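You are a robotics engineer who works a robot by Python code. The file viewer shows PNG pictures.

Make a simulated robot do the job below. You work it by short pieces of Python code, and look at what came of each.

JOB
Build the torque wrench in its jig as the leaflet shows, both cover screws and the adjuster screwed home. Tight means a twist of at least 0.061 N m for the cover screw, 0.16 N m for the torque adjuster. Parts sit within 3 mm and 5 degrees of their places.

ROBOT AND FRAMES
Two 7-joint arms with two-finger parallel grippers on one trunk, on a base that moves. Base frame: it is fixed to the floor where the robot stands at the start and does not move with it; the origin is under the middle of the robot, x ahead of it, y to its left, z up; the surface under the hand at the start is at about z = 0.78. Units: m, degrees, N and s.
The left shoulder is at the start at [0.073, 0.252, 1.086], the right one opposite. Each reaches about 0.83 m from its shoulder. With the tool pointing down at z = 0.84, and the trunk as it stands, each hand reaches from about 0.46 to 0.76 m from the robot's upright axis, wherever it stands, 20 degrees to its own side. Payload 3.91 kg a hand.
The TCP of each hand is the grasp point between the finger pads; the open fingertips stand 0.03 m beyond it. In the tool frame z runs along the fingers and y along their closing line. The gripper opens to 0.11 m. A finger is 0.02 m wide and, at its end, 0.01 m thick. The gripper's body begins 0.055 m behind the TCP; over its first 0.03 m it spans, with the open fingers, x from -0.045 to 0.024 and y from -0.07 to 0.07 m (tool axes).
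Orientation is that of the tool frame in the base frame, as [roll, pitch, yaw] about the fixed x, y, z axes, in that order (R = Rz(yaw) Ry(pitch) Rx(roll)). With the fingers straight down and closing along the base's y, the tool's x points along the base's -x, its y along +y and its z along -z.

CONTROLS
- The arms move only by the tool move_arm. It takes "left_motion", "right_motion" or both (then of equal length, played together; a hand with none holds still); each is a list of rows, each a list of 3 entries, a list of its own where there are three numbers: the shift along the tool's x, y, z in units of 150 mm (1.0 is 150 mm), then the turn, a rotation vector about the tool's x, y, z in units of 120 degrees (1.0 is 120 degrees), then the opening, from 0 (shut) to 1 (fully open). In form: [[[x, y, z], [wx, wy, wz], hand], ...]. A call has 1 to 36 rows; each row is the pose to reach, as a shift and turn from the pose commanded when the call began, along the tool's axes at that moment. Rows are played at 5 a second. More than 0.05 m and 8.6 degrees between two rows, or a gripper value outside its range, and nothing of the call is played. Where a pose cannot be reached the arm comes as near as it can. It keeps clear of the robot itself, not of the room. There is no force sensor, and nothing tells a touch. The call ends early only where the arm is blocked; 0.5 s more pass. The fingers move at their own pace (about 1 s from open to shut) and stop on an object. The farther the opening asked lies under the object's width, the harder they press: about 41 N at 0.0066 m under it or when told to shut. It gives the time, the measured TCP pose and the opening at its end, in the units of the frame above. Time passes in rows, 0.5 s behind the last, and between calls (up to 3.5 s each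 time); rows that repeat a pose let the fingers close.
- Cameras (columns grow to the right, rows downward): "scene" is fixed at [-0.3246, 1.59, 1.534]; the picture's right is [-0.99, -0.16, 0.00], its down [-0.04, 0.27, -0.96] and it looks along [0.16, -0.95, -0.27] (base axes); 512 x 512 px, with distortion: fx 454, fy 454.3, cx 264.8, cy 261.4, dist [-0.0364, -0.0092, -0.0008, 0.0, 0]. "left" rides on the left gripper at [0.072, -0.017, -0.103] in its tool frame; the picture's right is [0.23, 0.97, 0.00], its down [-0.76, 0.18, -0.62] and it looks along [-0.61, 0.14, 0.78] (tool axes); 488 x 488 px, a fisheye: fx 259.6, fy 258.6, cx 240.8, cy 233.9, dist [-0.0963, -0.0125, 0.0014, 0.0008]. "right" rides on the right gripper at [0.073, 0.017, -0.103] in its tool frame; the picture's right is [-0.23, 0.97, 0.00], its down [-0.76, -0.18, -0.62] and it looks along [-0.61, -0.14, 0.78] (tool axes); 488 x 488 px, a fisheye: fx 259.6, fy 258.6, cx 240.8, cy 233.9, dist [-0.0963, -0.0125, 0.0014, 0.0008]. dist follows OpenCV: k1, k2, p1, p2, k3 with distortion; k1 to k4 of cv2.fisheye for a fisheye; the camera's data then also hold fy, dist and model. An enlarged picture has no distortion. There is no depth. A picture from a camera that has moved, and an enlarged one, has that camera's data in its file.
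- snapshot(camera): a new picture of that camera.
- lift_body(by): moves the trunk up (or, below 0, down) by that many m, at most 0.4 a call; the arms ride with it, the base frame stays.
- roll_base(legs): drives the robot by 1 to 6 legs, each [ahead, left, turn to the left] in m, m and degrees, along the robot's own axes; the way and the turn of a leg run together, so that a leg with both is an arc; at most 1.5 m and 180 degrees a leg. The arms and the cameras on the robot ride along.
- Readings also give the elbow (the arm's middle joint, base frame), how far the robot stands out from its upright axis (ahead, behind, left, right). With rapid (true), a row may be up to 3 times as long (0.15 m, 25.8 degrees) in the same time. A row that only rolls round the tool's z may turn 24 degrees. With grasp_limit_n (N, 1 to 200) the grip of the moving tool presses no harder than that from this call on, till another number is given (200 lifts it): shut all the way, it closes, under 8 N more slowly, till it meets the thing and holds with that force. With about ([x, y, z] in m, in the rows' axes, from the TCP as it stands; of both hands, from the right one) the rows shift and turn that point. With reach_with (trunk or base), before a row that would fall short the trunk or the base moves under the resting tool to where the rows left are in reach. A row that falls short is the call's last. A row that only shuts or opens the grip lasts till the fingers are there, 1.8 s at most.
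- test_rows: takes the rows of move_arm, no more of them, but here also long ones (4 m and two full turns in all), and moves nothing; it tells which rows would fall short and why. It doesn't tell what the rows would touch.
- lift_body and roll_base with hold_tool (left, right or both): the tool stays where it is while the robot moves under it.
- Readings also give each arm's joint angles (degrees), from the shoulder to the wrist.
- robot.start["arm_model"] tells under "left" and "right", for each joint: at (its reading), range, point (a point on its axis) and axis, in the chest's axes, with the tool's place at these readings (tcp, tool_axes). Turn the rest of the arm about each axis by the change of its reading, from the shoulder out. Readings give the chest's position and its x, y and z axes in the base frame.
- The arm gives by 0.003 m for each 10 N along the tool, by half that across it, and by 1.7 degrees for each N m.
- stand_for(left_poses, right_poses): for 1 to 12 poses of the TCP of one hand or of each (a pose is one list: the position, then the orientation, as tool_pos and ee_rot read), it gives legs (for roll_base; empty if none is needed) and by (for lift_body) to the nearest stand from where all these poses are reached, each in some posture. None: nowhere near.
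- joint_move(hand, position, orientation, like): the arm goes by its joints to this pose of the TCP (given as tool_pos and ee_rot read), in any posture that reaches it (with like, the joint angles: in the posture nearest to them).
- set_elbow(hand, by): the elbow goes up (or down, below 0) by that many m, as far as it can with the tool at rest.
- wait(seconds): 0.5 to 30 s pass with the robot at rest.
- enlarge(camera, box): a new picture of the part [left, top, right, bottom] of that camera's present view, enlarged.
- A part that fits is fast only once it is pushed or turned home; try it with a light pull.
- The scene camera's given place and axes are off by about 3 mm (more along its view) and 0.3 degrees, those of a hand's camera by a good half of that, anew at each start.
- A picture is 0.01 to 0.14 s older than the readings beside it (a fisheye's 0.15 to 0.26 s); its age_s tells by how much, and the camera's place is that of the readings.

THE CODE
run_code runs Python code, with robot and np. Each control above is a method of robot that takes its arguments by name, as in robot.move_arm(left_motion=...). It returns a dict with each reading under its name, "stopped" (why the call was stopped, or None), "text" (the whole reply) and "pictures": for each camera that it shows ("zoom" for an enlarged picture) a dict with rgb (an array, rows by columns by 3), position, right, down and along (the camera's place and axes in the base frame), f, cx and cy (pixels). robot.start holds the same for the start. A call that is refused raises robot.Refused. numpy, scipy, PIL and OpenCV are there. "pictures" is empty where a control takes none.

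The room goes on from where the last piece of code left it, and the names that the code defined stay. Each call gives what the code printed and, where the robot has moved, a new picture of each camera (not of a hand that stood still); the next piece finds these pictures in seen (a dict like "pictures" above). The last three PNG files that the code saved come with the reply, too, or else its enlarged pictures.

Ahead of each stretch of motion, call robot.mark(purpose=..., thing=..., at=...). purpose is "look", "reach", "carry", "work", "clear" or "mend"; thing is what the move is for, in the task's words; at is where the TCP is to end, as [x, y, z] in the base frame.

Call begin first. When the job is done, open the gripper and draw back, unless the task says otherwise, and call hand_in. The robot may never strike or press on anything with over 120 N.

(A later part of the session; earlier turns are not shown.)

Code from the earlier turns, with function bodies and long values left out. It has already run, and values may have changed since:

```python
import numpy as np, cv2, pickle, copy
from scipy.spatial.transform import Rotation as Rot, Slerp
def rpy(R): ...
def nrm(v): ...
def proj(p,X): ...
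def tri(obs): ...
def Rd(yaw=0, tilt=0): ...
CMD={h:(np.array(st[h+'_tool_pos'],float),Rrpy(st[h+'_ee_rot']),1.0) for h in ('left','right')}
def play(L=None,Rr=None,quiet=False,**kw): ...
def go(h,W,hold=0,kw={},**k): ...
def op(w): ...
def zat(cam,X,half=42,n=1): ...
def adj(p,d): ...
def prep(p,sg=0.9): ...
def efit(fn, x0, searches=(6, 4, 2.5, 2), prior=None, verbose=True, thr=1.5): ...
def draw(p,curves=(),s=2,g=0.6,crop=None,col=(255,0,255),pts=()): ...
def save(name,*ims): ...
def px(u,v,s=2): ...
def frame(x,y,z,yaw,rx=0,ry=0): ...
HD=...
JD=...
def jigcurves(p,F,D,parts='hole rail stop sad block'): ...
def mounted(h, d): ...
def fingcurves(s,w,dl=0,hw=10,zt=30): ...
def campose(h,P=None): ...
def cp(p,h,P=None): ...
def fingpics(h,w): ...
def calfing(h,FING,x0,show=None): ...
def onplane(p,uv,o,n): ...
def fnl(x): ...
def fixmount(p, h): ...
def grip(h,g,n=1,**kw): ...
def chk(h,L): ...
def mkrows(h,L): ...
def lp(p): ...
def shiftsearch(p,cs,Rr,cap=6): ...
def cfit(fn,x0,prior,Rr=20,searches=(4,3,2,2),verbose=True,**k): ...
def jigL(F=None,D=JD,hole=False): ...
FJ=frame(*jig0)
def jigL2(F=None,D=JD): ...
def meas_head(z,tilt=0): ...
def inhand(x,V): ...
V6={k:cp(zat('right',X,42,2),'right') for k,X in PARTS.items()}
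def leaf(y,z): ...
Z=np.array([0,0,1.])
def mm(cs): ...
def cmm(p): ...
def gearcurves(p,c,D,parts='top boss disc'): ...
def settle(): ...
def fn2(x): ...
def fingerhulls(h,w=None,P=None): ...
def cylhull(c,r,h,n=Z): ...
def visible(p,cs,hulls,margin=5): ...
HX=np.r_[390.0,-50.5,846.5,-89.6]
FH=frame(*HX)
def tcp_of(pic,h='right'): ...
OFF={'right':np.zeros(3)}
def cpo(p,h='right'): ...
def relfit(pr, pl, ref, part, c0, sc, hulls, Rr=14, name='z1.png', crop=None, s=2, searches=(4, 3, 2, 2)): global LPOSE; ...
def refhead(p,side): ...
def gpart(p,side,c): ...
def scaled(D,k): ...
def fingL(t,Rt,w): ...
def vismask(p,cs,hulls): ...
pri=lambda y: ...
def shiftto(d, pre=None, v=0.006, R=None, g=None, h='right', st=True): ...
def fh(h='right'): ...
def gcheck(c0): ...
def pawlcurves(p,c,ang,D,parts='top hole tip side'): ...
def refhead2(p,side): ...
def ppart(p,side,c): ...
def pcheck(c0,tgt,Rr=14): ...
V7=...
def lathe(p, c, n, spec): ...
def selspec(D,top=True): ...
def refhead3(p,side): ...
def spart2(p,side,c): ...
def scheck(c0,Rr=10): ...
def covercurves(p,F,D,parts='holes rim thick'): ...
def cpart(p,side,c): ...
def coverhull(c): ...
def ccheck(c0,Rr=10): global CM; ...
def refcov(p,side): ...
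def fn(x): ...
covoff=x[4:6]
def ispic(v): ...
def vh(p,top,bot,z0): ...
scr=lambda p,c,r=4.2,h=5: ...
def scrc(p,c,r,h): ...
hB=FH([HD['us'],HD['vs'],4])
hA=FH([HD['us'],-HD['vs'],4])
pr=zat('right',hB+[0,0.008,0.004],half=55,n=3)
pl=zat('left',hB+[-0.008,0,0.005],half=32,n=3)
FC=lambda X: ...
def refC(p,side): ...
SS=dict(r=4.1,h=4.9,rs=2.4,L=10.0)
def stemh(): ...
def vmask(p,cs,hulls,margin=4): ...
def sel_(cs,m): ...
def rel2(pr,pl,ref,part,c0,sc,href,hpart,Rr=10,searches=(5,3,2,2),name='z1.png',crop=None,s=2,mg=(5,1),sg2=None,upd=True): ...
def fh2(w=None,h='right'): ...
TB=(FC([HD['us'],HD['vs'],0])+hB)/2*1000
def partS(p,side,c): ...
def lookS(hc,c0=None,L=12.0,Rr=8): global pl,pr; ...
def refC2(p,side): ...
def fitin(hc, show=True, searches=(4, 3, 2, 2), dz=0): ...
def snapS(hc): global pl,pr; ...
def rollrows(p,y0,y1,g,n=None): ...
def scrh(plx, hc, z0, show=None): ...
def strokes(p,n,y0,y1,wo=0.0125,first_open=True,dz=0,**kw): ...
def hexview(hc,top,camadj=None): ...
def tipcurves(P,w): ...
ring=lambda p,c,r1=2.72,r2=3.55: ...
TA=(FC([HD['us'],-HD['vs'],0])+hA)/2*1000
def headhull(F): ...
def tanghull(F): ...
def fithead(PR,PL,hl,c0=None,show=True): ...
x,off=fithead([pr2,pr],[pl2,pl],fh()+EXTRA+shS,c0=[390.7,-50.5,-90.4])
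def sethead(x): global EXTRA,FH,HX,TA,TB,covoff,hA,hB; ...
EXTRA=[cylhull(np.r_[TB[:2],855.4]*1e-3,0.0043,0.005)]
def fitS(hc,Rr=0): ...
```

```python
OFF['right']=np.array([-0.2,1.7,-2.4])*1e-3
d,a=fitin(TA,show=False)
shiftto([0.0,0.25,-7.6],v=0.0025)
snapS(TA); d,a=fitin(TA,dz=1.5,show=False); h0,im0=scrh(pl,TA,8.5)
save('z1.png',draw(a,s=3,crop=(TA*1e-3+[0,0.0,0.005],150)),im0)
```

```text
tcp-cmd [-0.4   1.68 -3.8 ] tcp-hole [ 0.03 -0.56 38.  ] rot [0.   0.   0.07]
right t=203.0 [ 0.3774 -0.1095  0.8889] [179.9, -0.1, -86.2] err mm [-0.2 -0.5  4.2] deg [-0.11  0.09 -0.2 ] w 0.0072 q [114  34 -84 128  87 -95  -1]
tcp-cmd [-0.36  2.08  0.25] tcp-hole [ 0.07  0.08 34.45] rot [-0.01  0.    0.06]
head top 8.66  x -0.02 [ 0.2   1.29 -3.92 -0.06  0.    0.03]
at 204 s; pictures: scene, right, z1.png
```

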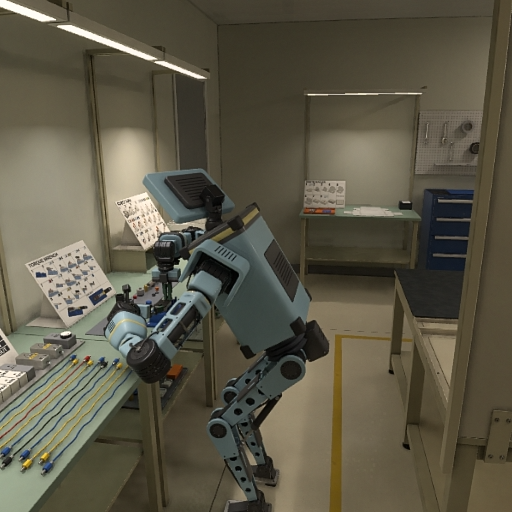

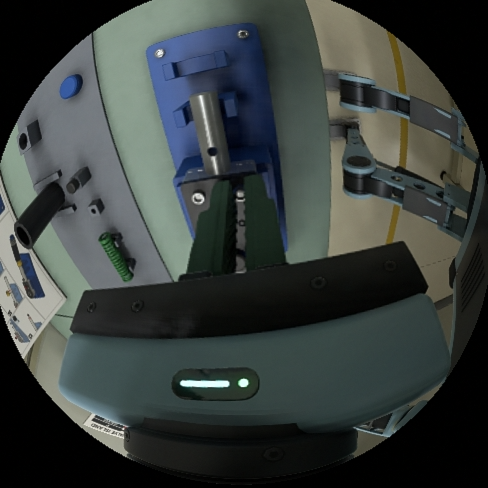

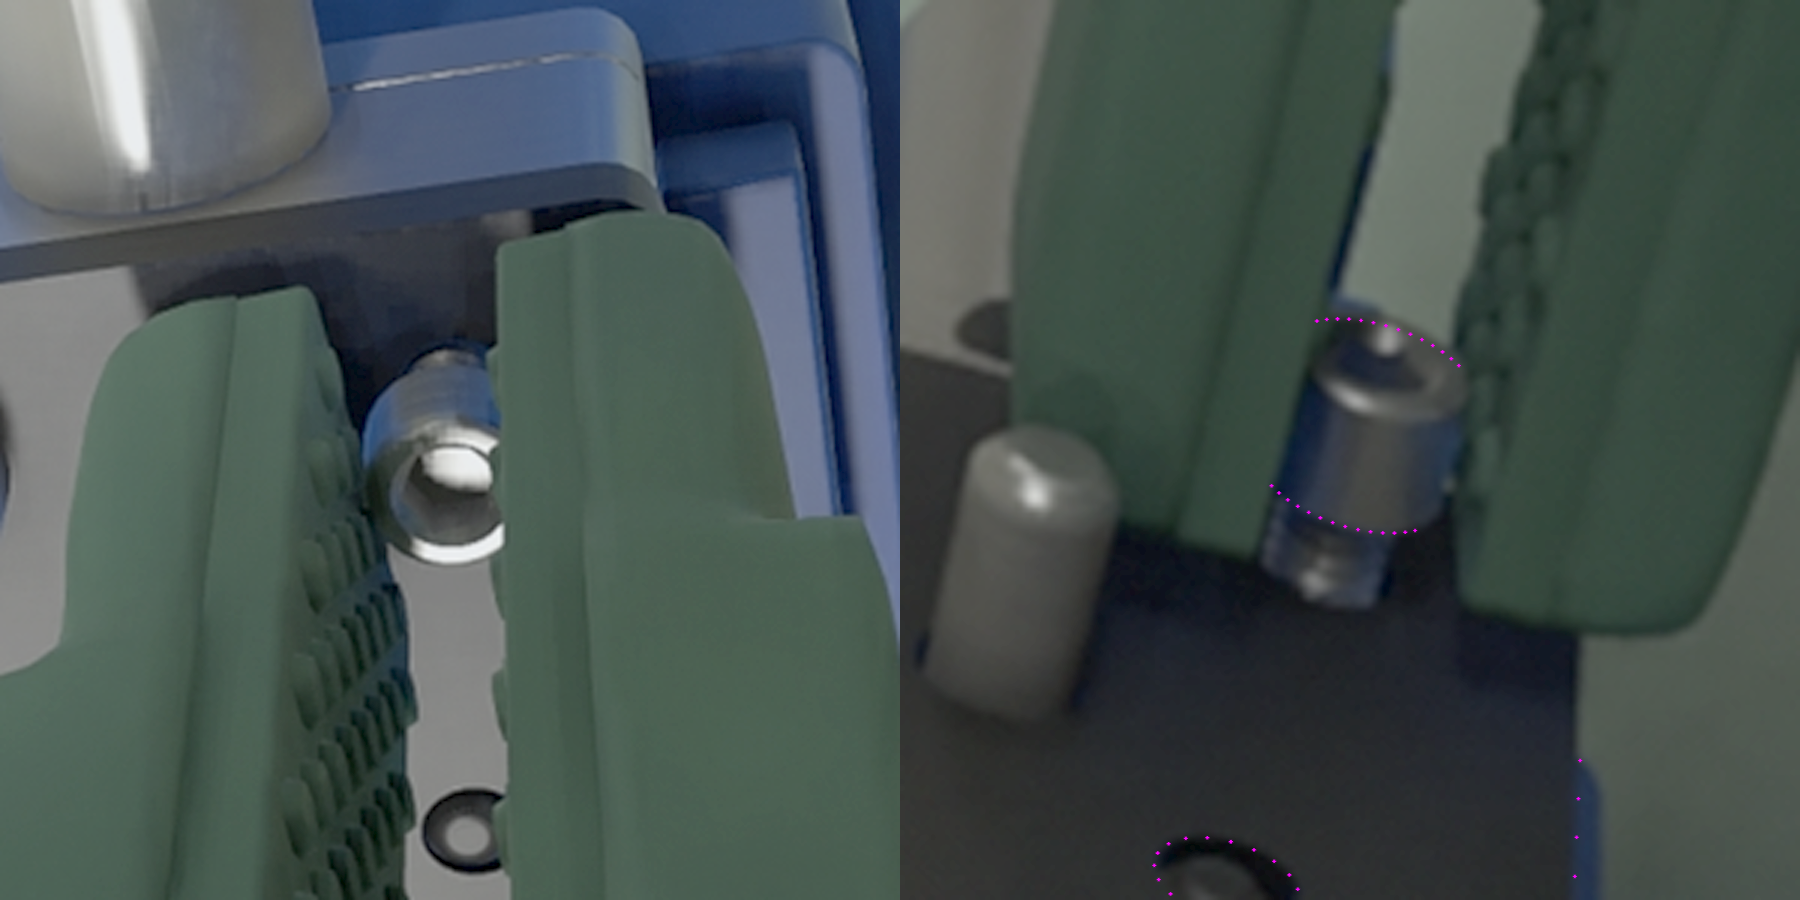

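```python
def strokes2(p,n,y0,y1,wo=0.0125,last_back=True):
    L=[]; p=np.array(p,float)
    for i in range(n):
        pc=CMD['right'][0] if i==0 else p
        L+=rollrows(pc,y0,y1,0)+[(pc,Rd(y1),0)]
        if i==n-1 and not last_back: return L[:-1]
        L+=[(pc,Rd(y1),op(wo))]
        if np.linalg.norm(p-pc)>1e-5: L+=[(p,Rd(y1),op(wo))]
        L+=rollrows(p,y1,y0,op(wo))+[(p,Rd(y0),op(wo)),(p,Rd(y0),0)]
    return L
p=CMD['right'][0]+[0.0001,0.0001,0.0004]; HS=[h0]
L=strokes2(p,2,92.5,3.5); play(None,L)
snapS(TA); d,a=fitin(TA,dz=-0.3,show=False); h,im=scrh(pl,TA,HS[-1]-0.4); HS.append(h)
if HS[0]-HS[1]>0.2:
  for k in range(2):
    L=strokes2(p,3,92.5,3.5); play(None,L)
    snapS(TA); d,a=fitin(TA,dz=-0.3,show=False); h,im=scrh(pl,TA,HS[-1]-0.57); HS.append(h)
    if not 0.3<HS[-2]-HS[-1]<0.9: break
print(np.round(HS,2)); save('z1.png',draw(a,s=3,crop=(TA*1e-3+[0,0.0,0.005],150)),im)
```

```text
right t=210.1 [ 0.3771 -0.1078  0.8857] [180.0, 0.0, -87.4] err mm [-0.6  1.1  0.6] deg [-0.   0.   0.1] w 0.0073 q [114  35 -85 128  86 -94   0]
tcp-cmd [-0.43  2.13 -3.06] tcp-hole [ 0.09  0.23 31.54] rot [-0.01  0.01  0.05]
head top 8.28  x 0.08 [ 0.09  1.33 -3.9  -0.06  0.    0.04]
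right t=219.6 [ 0.3767 -0.1079  0.8855] [180.0, 0.2, -87.5] err mm [-1.   1.   0.4] deg [0.2  0.01 0.  ] w 0.007 q [114  35 -85 128  86 -94   0]
tcp-cmd [-0.37  2.08 -2.85] tcp-hole [ 0.16  0.18 31.75] rot [-0.01 -0.    0.12]
head top 7.69  x 0.00 [-0.14  1.22 -3.91 -0.06  0.    0.02]
right t=228.6 [ 0.3773 -0.1082  0.8855] [180.0, 0.2, -87.5] err mm [-0.4  0.7  0.4] deg [0.2  0.01 0.  ] w 0.0073 q [114  35 -85 128  86 -94   0]
tcp-cmd [-0.46  1.59 -3.41] tcp-hole [ 0.07 -0.31 31.19] rot [0.   0.   0.07]
head top 7.16  x 0.11 [ 0.17  1.17 -3.9  -0.06  0.    0.05]
[8.66 8.28 7.69 7.16]
at 229 s; pictures: scene, right, z1.png
```

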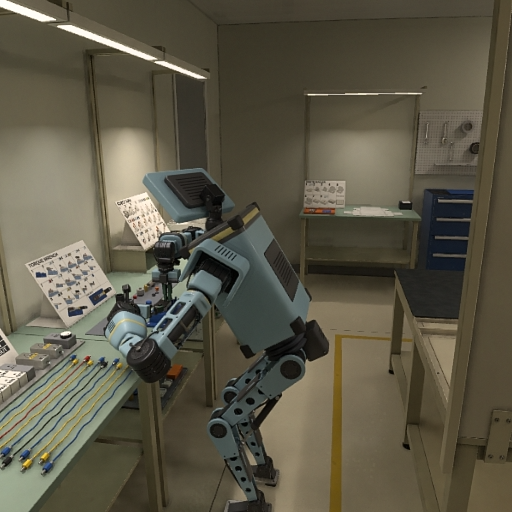

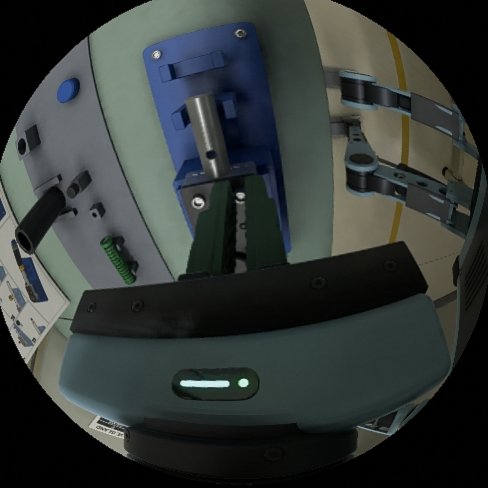

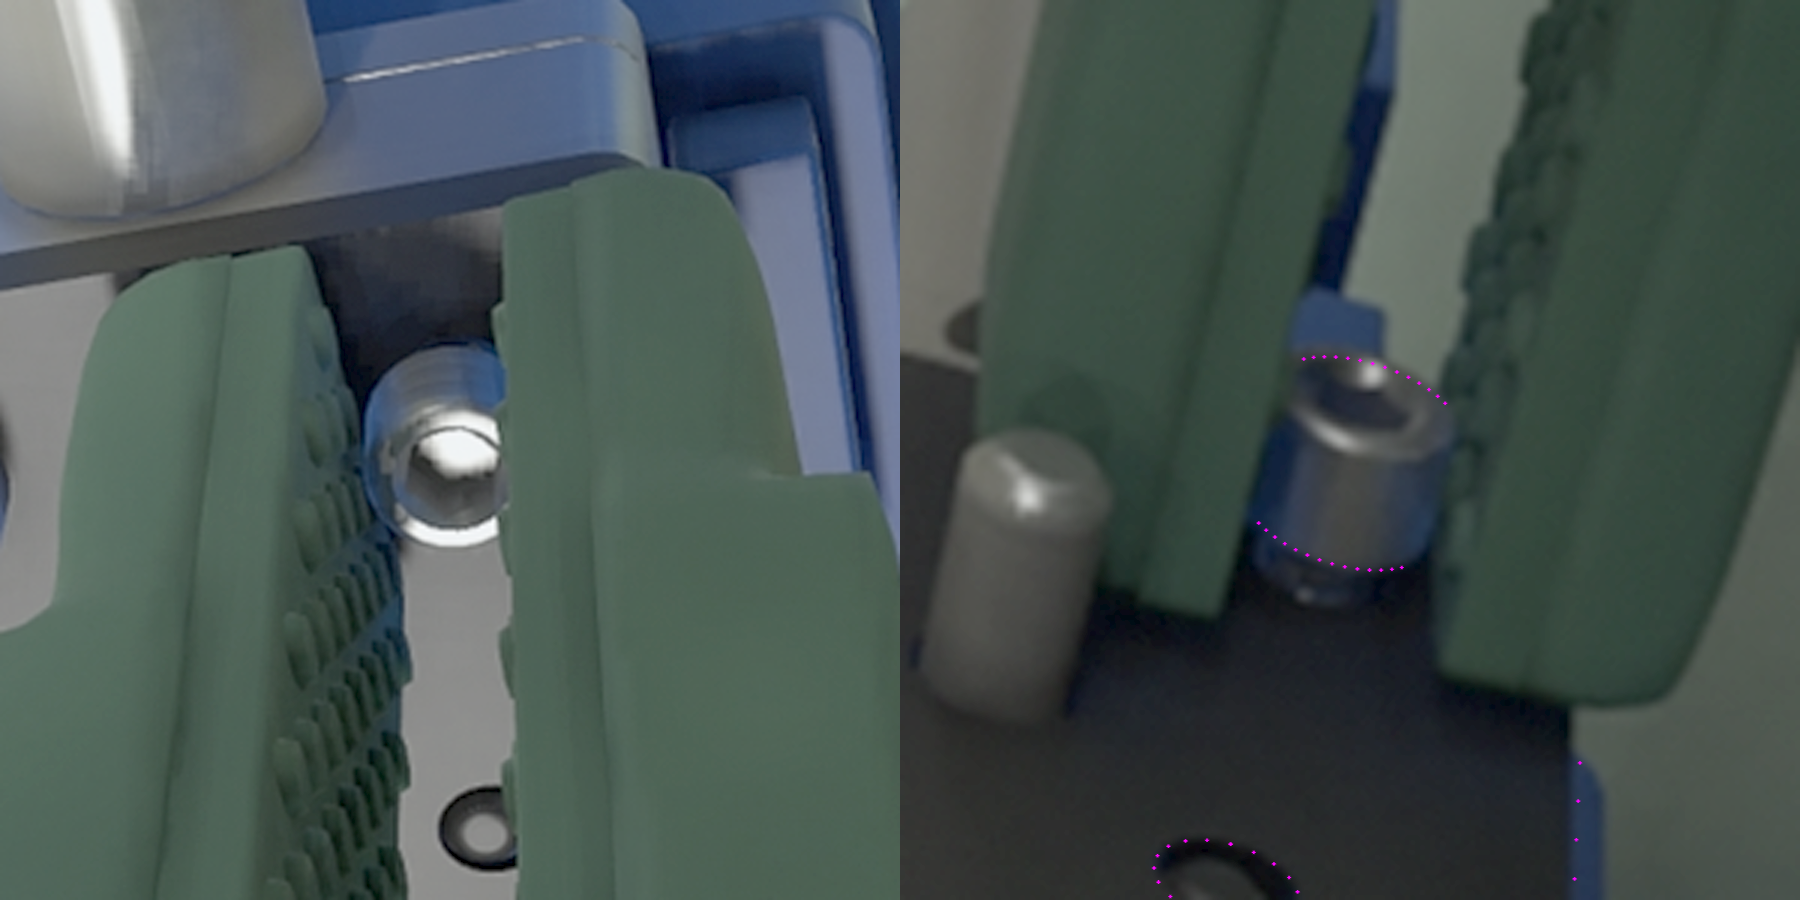

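```python
for k in range(4):
    L=strokes2(p,3,92.5,3.5); play(None,L)
    snapS(TA); d,a=fitin(TA,dz=-0.3,show=False); h,im=scrh(pl,TA,HS[-1]-0.57); HS.append(h)
    if not 0.3<HS[-2]-HS[-1]<0.9: break
print(np.round(HS,2)); HV=[hexview(TA,h)]; save('z2.png',HV[0],im)
```

```text
right t=238.3 [ 0.3769 -0.1076  0.8858] [179.9, 0.0, -87.4] err mm [-0.8  1.3  0.7] deg [-0.   0.1  0.1] w 0.0069 q [114  34 -85 128  86 -94   0]
tcp-cmd [-0.43  2.08 -3.04] tcp-hole [ 0.1   0.19 31.56] rot [-0.01  0.    0.06]
head top 6.58  x 0.09 [-0.04  1.12 -3.91 -0.06  0.    0.04]
right t=248.1 [ 0.3773 -0.1077  0.8857] [180.0, 0.0, -87.3] err mm [-0.4  1.2  0.6] deg [-0.   0.   0.2] w 0.0071 q [114  35 -85 128  87 -94   0]
tcp-cmd [-0.56  2.17 -3.  ] tcp-hole [-0.03  0.27 31.6 ] rot [-0.01  0.01  0.06]
head top 5.96  x 0.11 [ 0.11  1.3  -3.9  -0.06  0.    0.05]
right t=257.5 [ 0.3773 -0.1076  0.8855] [-180.0, 0.0, -87.4] err mm [-0.4  1.3  0.4] deg [ 0.  -0.   0.1] w 0.0071 q [114  35 -85 128  86 -94   0]
tcp-cmd [-0.59  1.99 -3.51] tcp-hole [-0.07  0.09 31.09] rot [-0.01  0.01  0.05]
head top 5.39  x 0.21 [ 0.01  1.07 -3.9  -0.06  0.    0.04]
right t=267.1 [ 0.3776 -0.1082  0.8862] [-179.9, 0.3, -87.6] err mm [-0.1  0.7  1.1] deg [ 0.3  -0.09 -0.1 ] w 0.0065 q [113  35 -84 128  86 -95   0]
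tcp-cmd [-0.59  1.89 -3.82] tcp-hole [-0.06 -0.   30.78] rot [-0.    0.01  0.03]
head top 4.78  x 0.32 [ 0.14  1.18 -3.9  -0.06  0.    0.05]
[8.66 8.28 7.69 7.16 6.58 5.96 5.39 4.78]
at 267 s; pictures: scene, z2.png
```

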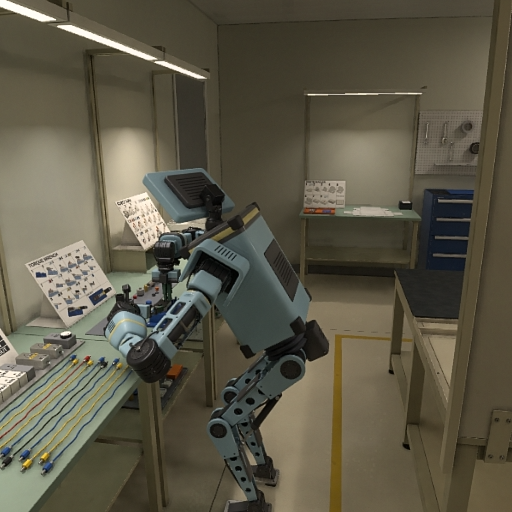

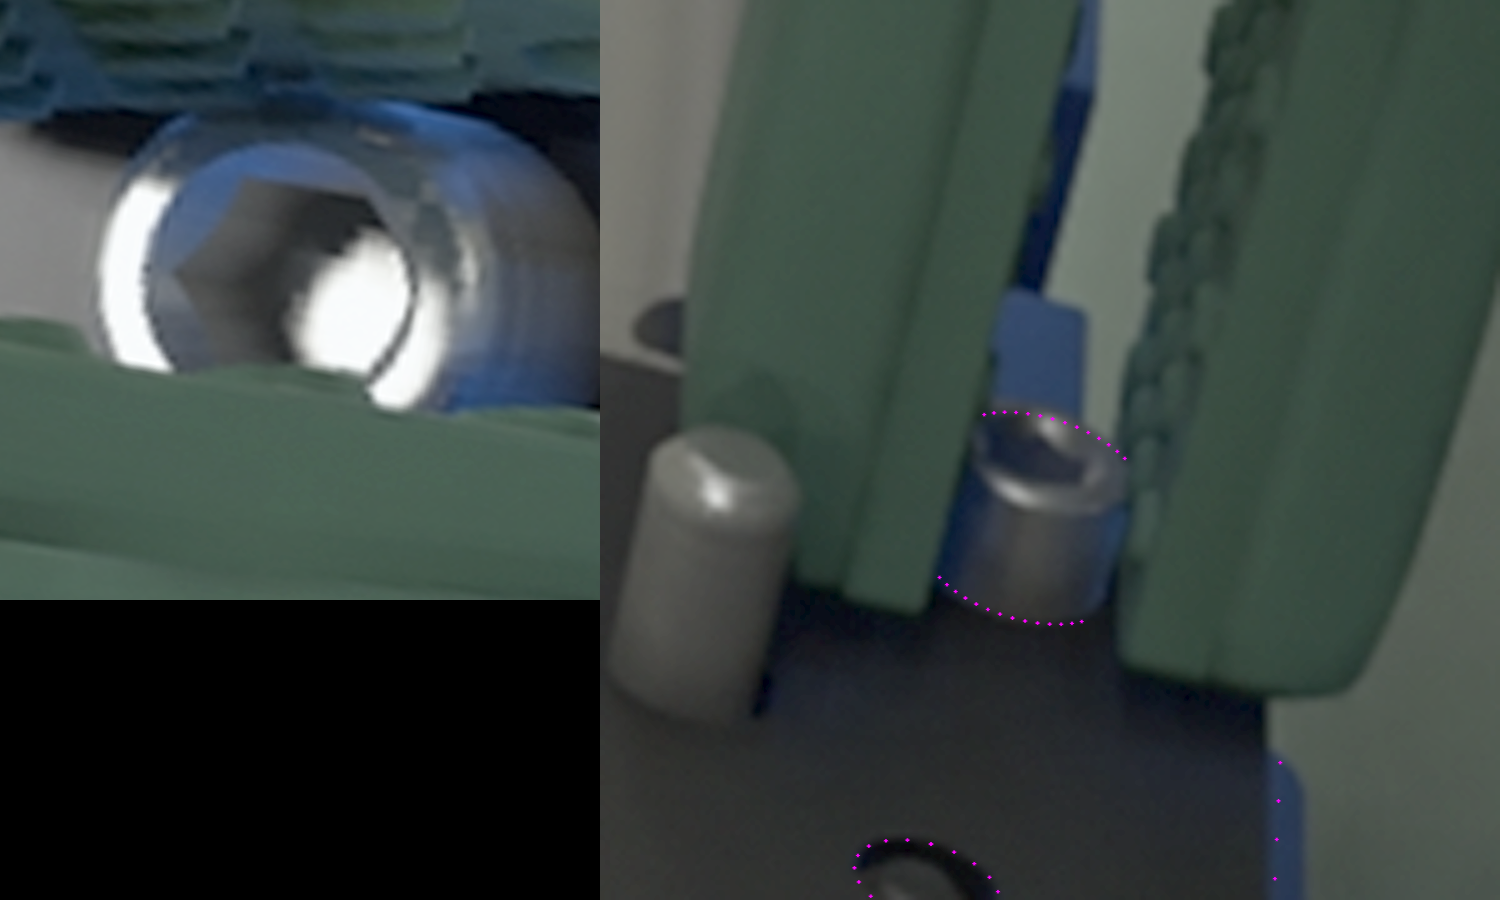

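```python
play(None,rollrows(p,92.5,30,0,4),grasp_limit_n=35); settle(); HV.append(hexview(TA,4.8))
play(None,rollrows(p,30,3.5,0,2)); settle(); HV.append(hexview(TA,4.8))
save('z3.png',*HV[-3:])
```

```text
right t=268.3 [ 0.3778 -0.1098  0.8855] [-179.8, 0.2, -149.9] err mm [ 0.1 -0.9  0.4] deg [-0.07 -0.27  0.1 ] w 0.0064 q [113  34 -84 128  86 -95  63]
right t=269.6 [ 0.3775 -0.1081  0.8868] [-180.0, -0.1, -176.2] err mm [-0.2  0.8  1.7] deg [-0.01  0.1   0.3 ] w 0.0064 q [112  34 -83 128  86 -96  89]
at 270 s; pictures: scene, right, z3.png
```

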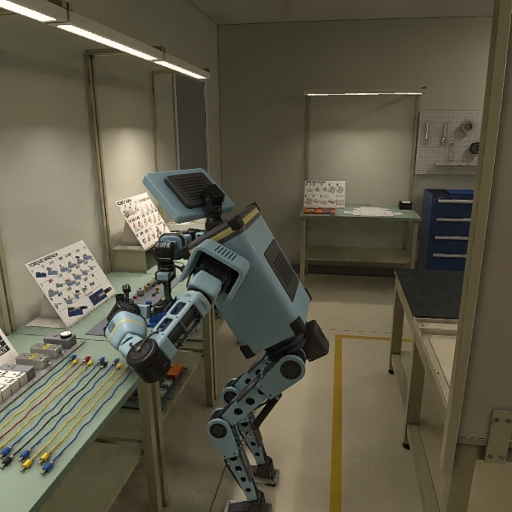

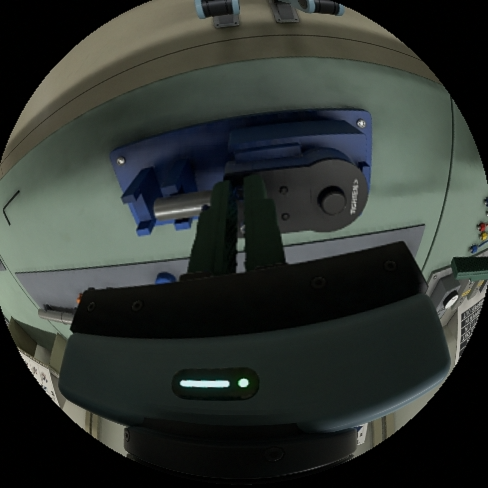

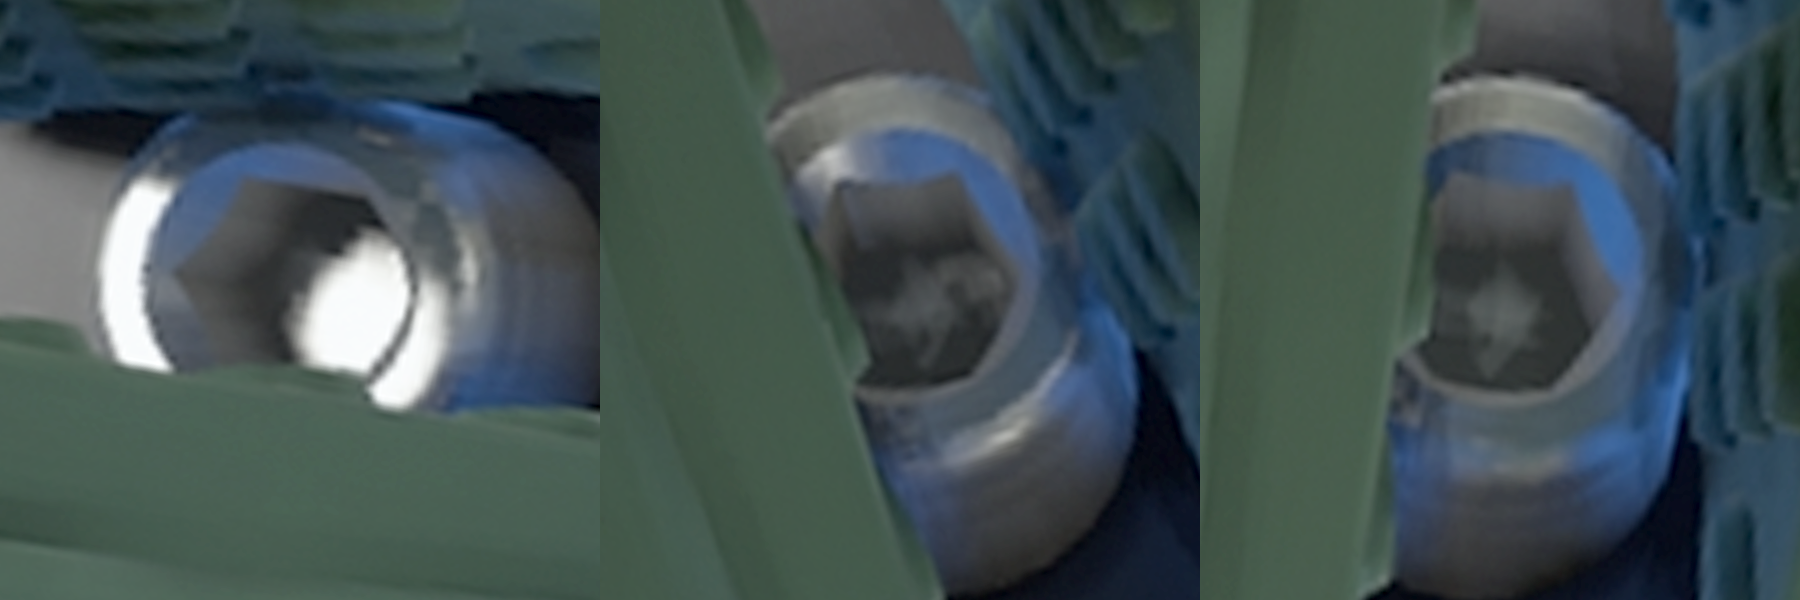

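```python
L=strokes(p,1,58,3.5); play(None,L[:-1]); settle(); HV.append(hexview(TA,4.8))
save('z2.png',*HV[-2:])
```

```text
right t=273.0 [ 0.3778 -0.1084  0.8869] [-180.0, -0.1, -176.2] err mm [0.1 0.5 1.8] deg [-0.01  0.1   0.3 ] w 0.0065 q [112  34 -83 128  86 -96  89]
at 274 s; pictures: scene, z2.png
```

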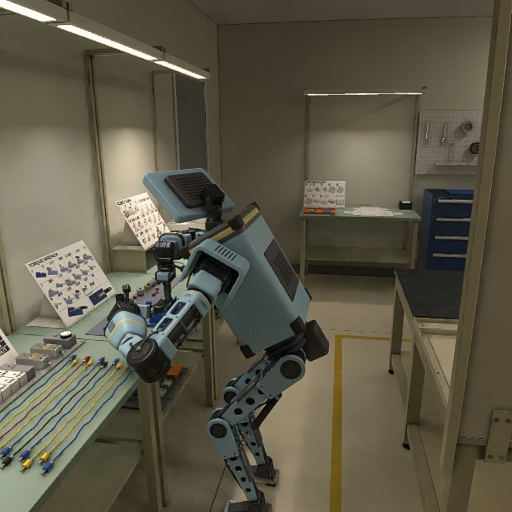

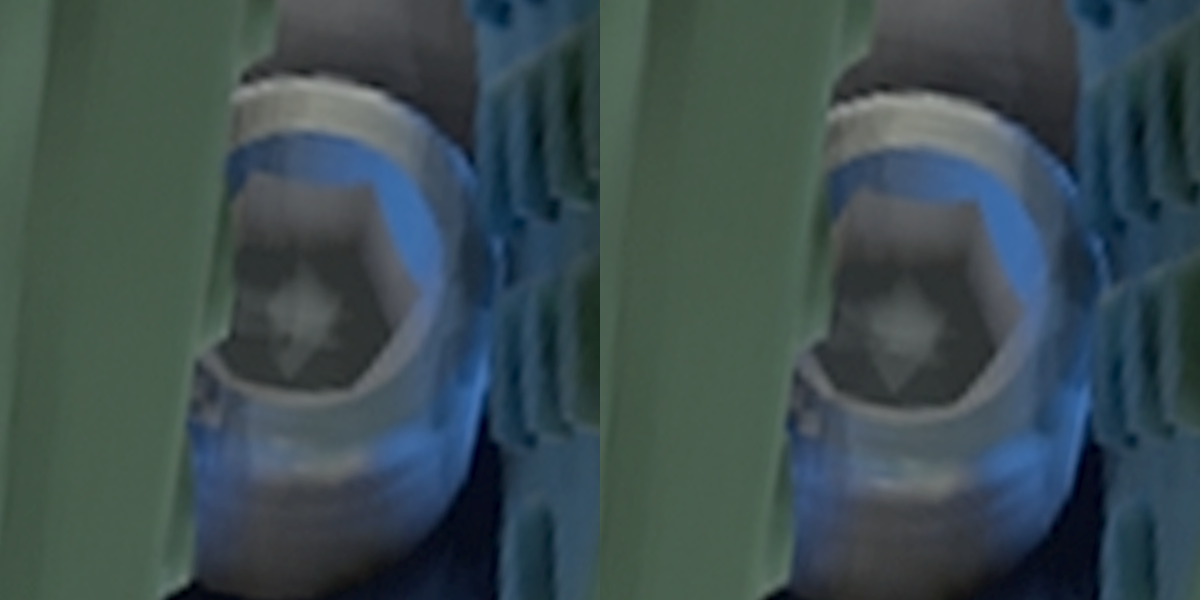

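```python
OFF['right']=np.array([-0.4,1.9,-3.0])*1e-3
pl2=zat('left',[0.39,-0.10,0.835],half=60,n=3); pr2=zat('right',[0.39,-0.13,0.835],half=110,n=3); prw=zat('right',[0.39,-0.165,0.835],half=50,n=3)
x,off=fithead([pr2,prw],[pl2],fh()+EXTRA)
yawA=x[6:12].copy()
```

```text
fit [391.3  -50.85 -91.13   0.18  -0.31   0.03  -0.58   0.44  -0.96  -0.06   0.12   0.01  -0.05   0.45  -1.55   0.03  -0.02  -0.02] 
 sd [0.31 0.35 0.17 0.29 0.24 0.22 0.44 0.4  0.35 0.12 0.14 0.07 0.37 0.37 0.97 0.06 0.06 0.07] medres 0.09
tcp-cmd [-0.59  1.61 -1.89]
at 274 s; pictures: z1.png
```

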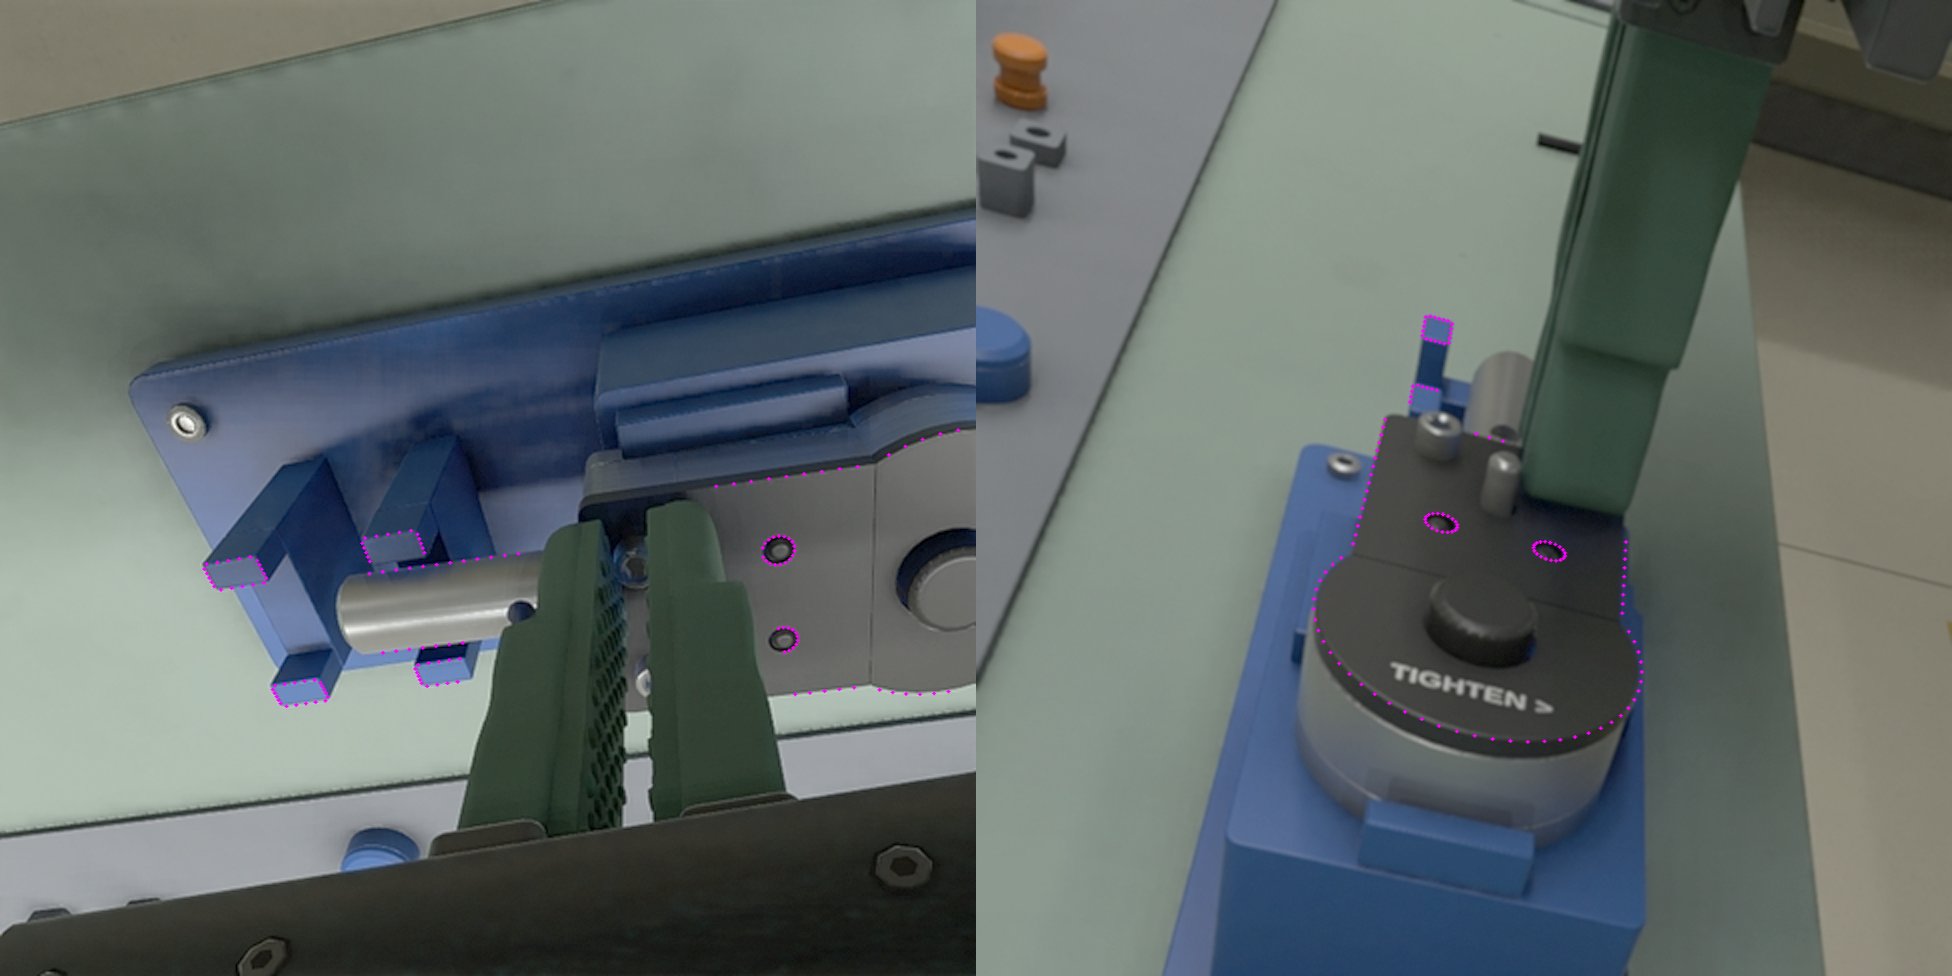

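```python
sethead(x)
go('right',[(p+[0.001,0,0],Rd(4.9),0,0.0005)],w=1); settle()
pl2=zat('left',[0.39,-0.10,0.835],half=60,n=3); pr2=zat('right',[0.39,-0.13,0.835],half=110,n=3); prw=zat('right',[0.39,-0.165,0.835],half=50,n=3)
OFF['right']=off
x,off=fithead([pr2,prw],[pl2],fh()+EXTRA,c0=[390.9,-50.6,-90.2]); HV.append(hexview(TA+[0.7,0,0],4.8)); save('z2.png',*HV[-2:])
```

```text
right t=274.4 [ 0.378  -0.1085  0.8869] [179.9, -0.2, -175.3] err mm [-0.7  0.4  1.8] deg [ 0.08  0.21 -0.2 ] w 0.0064 q [112  34 -83 128  86 -96  88]
fit [391.16 -50.9  -91.     0.16  -0.27   0.03  -0.44  -0.56  -0.76   0.04   0.02   0.28   0.43   0.65  -2.47  -0.01  -0.02  -0.04] 
 sd [0.3  0.35 0.17 0.29 0.23 0.19 0.4  0.41 0.34 0.12 0.12 0.08 0.39 0.37 0.94 0.06 0.06 0.07] medres 0.11
tcp-cmd [-1.63  1.4  -1.7 ]
at 275 s; pictures: scene, z1.png, z2.png
```

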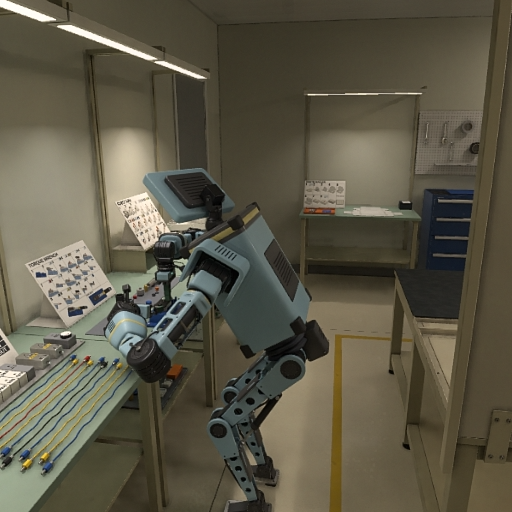

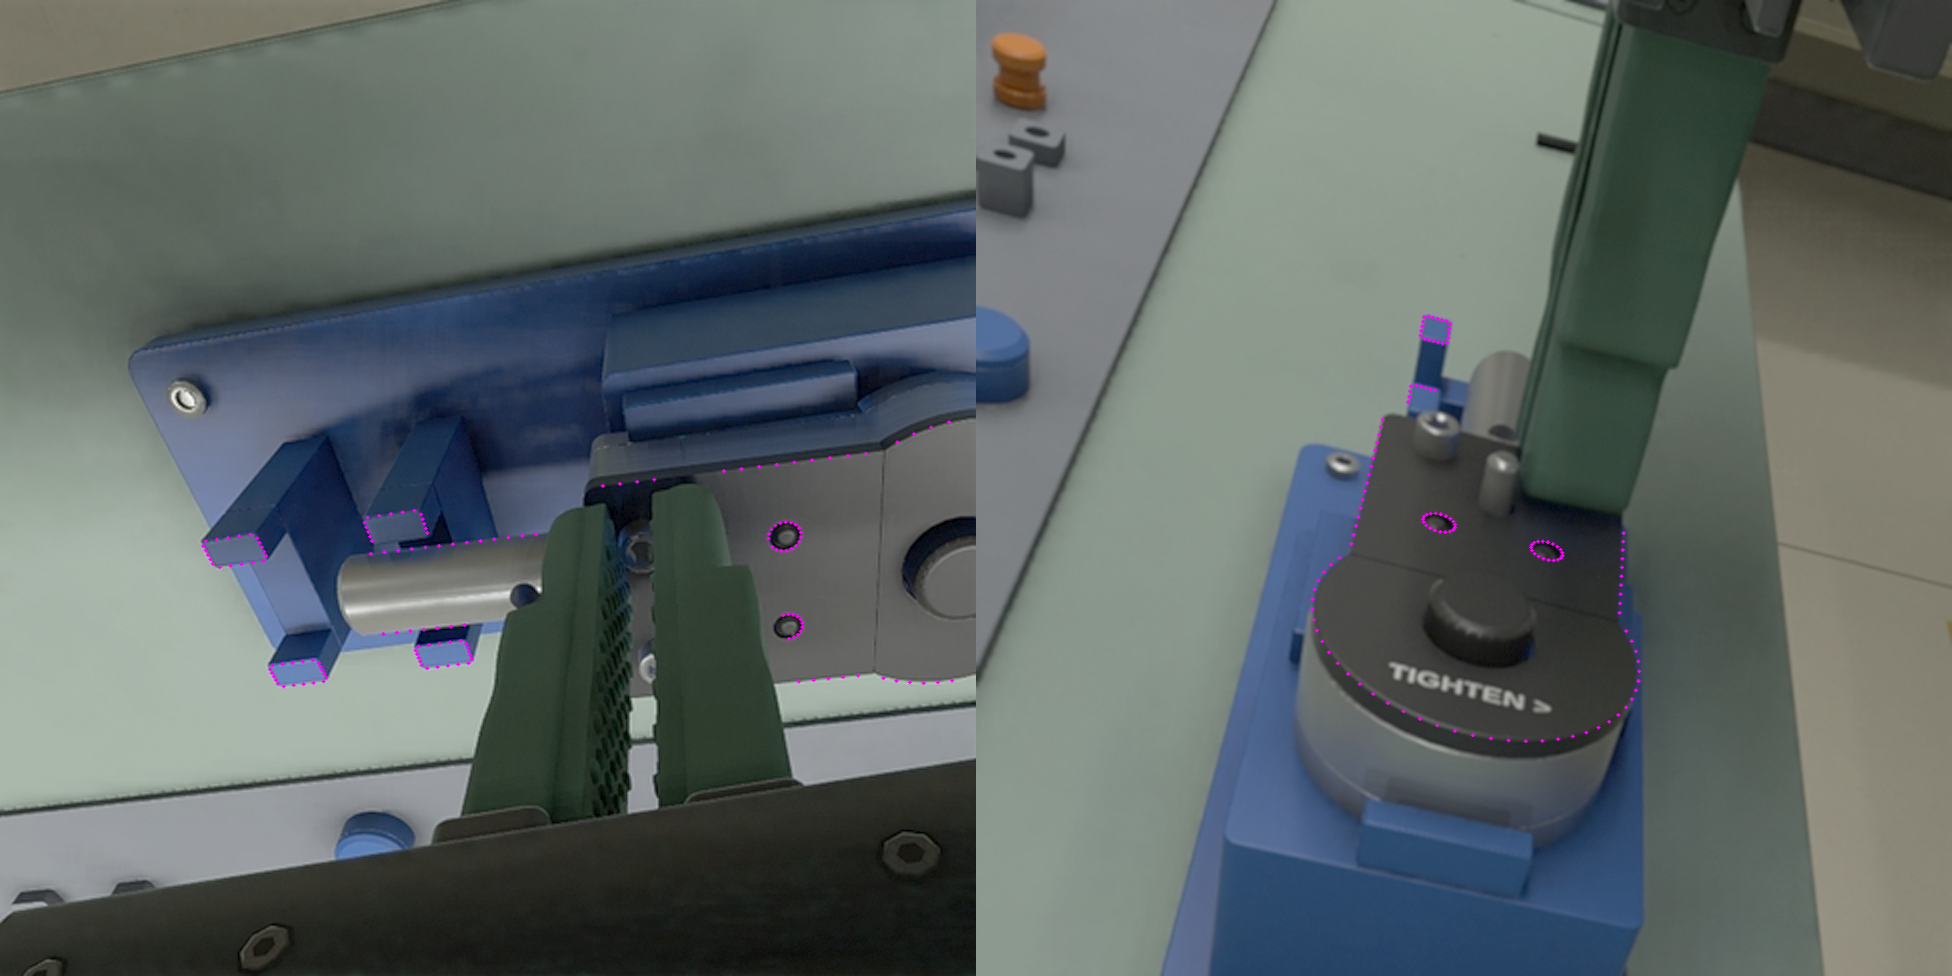

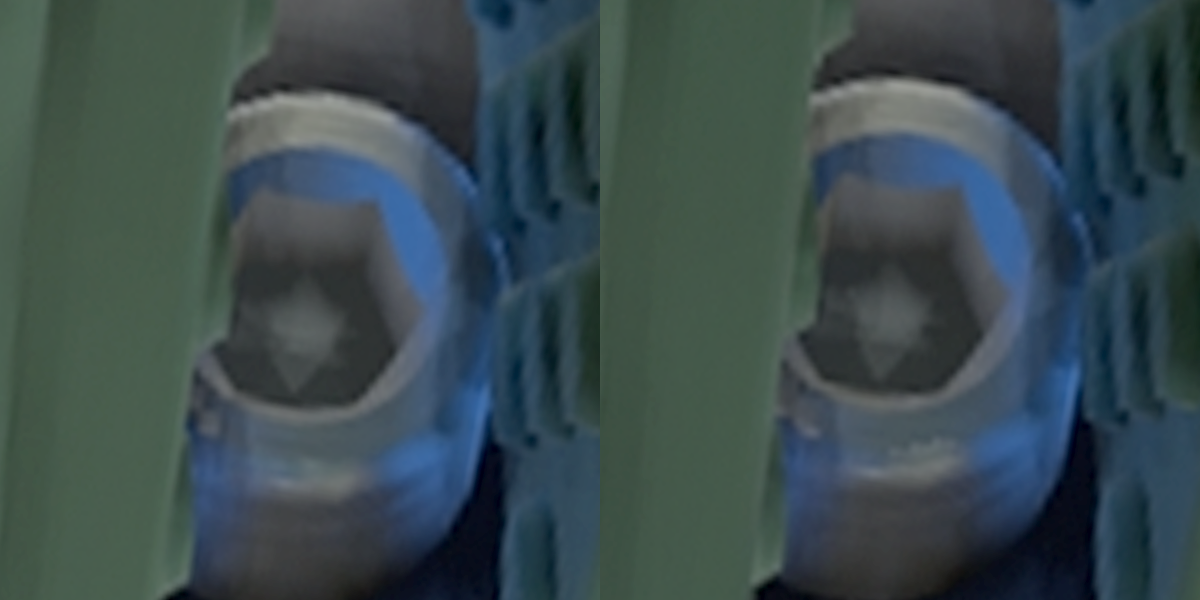

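```python
go('right',[(p+[0.0002,0,0],Rd(1.8),0,0.001)],w=2); settle(); HV.append(hexview(TA,4.8))
prw=zat('right',[0.39,-0.165,0.835],half=50,n=3)
robot.mark(purpose='clear',thing='second cover screw',at=list(p+[0,0,0.025]))
grip('right',op(0.012)); settle()
prw2=zat('right',[0.39,-0.165,0.835],half=50,n=3); HV.append(hexview(TA,4.8))
save('z2.png',*HV[-4:])
save('z1.png',draw(V6['knob'],s=2),draw(V7['knob'],s=2))
print(V6['knob']['position'],V7['knob']['position'])
```

```text
right t=276.0 [ 0.3779 -0.1082  0.8868] [-179.8, 0.1, -178.0] err mm [-0.   0.7  1.7] deg [-0.2  -0.11  0.2 ] w 0.0069 q [112  34 -83 128  86 -96  91]
right t=277.1 [ 0.3772 -0.1081  0.885 ] [179.7, 0.1, -178.0] err mm [-0.7  0.8 -0.1] deg [ 0.3  -0.09  0.2 ] w 0.012 q [112  34 -83 128  85 -96  91]
[ 0.5882 -0.279   0.9872] [ 0.6434 -0.2537  0.9452]
at 278 s; pictures: scene, right, z1.png
```

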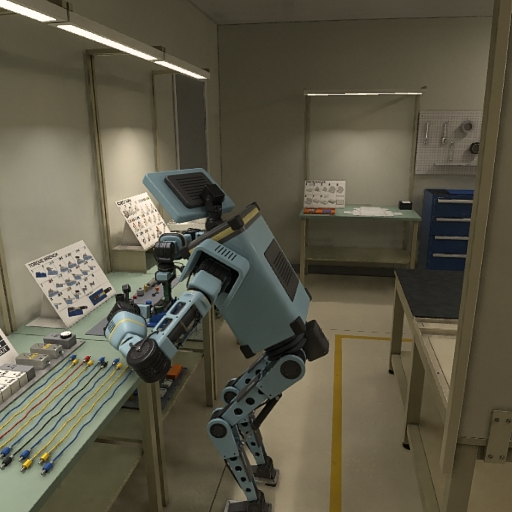

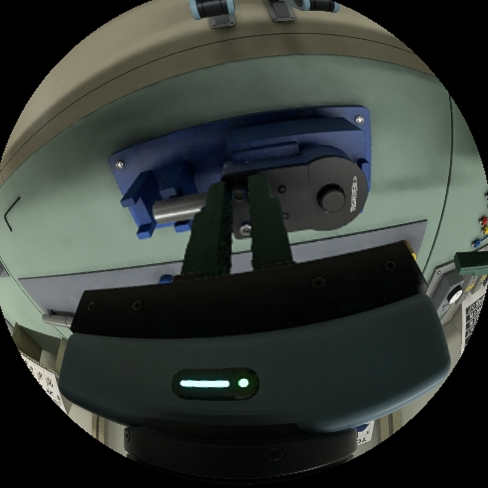

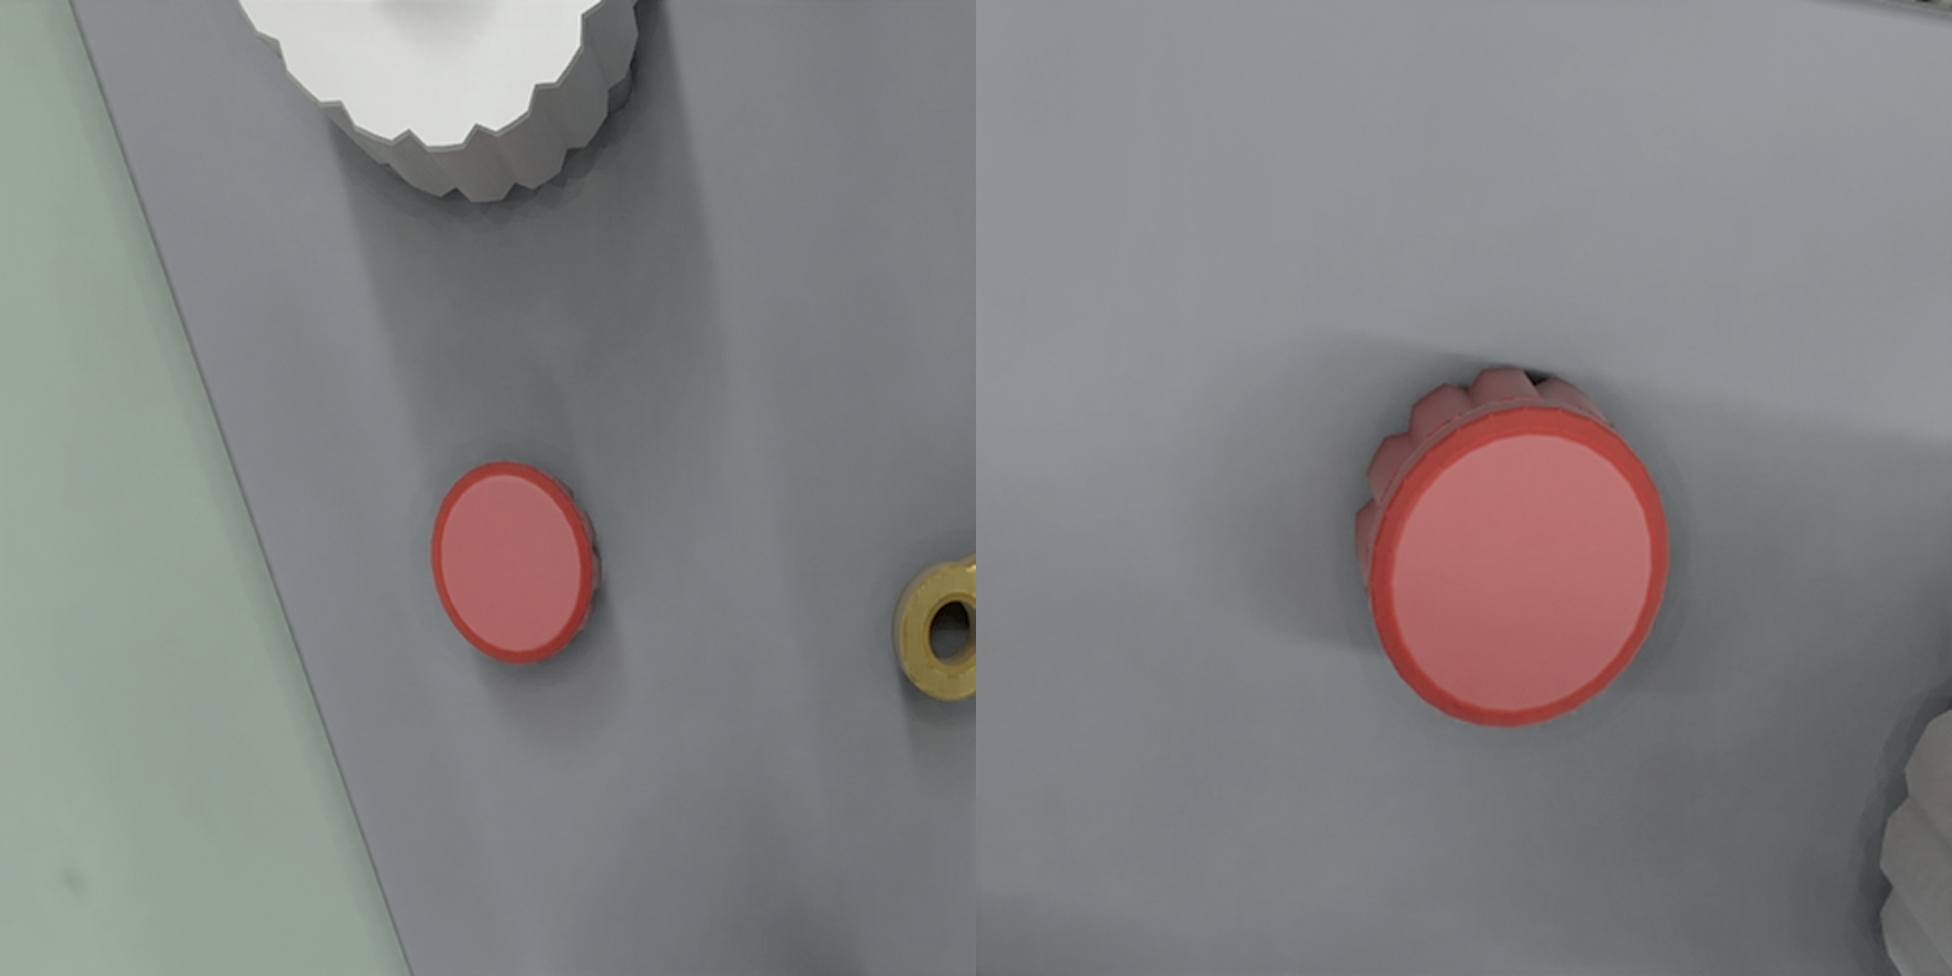

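```python
save('z2.png',*HV[-3:])
def camfit(p):
    a0=cpo(p); a0['_g']=prep(p); cs=jigcurves(a0,FJ,JD,'sad'); cs=sel_(cs,vmask(a0,cs,fh()+tanghull(FH),3))
    x=efit(lambda x:[(adj(a0,x),cs)],np.zeros(6),searches=(5,3,2,2),prior=lambda y:y/np.r_[1.5,1.5,1.5,.1,.1,.3],verbose=False); t,Rt=tcp_of(adj(a0,x))
    return (t-CMD['right'][0])*1000,np.degrees(Rot.from_matrix(Rt@CMD['right'][1].T).as_rotvec())
OFF['right']=np.array([-0.5,1.7,-2.3])*1e-3
print(camfit(prw),camfit(prw2))
kn=[V6['knob'],V7['knob']]
for q in kn: prep(q)
K0,e=tri([(kn[0],px(512,563)),(kn[1],px(1522-976,572))]); print(K0,e)
x=efit(lambda x:[(q,lathe(q,x[:3],Z,[('full',0,x[3]),('full',1.0,x[4])])) for q in kn],np.r_[K0*1000,7.7,8.7],searches=(4,3,2)); KN=x
print(tri([(V6['adj'],proj(V6['adj'],[0.607,-0.325,0.824])),(V7['adj'],proj(V7['adj'],[0.607,-0.325,0.824]))]))
```

```text
(array([-0.6963,  1.7714, -1.486 ]), array([-0.0345, -0.0256,  0.0719])) (array([-0.6357,  2.6531, -3.2666]), array([ 0.0954, -0.031 , -0.0359]))
[ 0.6134 -0.2812  0.798 ] [0.0112 0.0112]
fit [ 613.4  -280.99  799.2     7.12    8.28] 
 sd [0.03 0.03 0.15 0.03 0.03] medres 0.17
(array([ 0.607, -0.325,  0.824]), array([0., 0.]))
at 278 s; pictures: z2.png
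```

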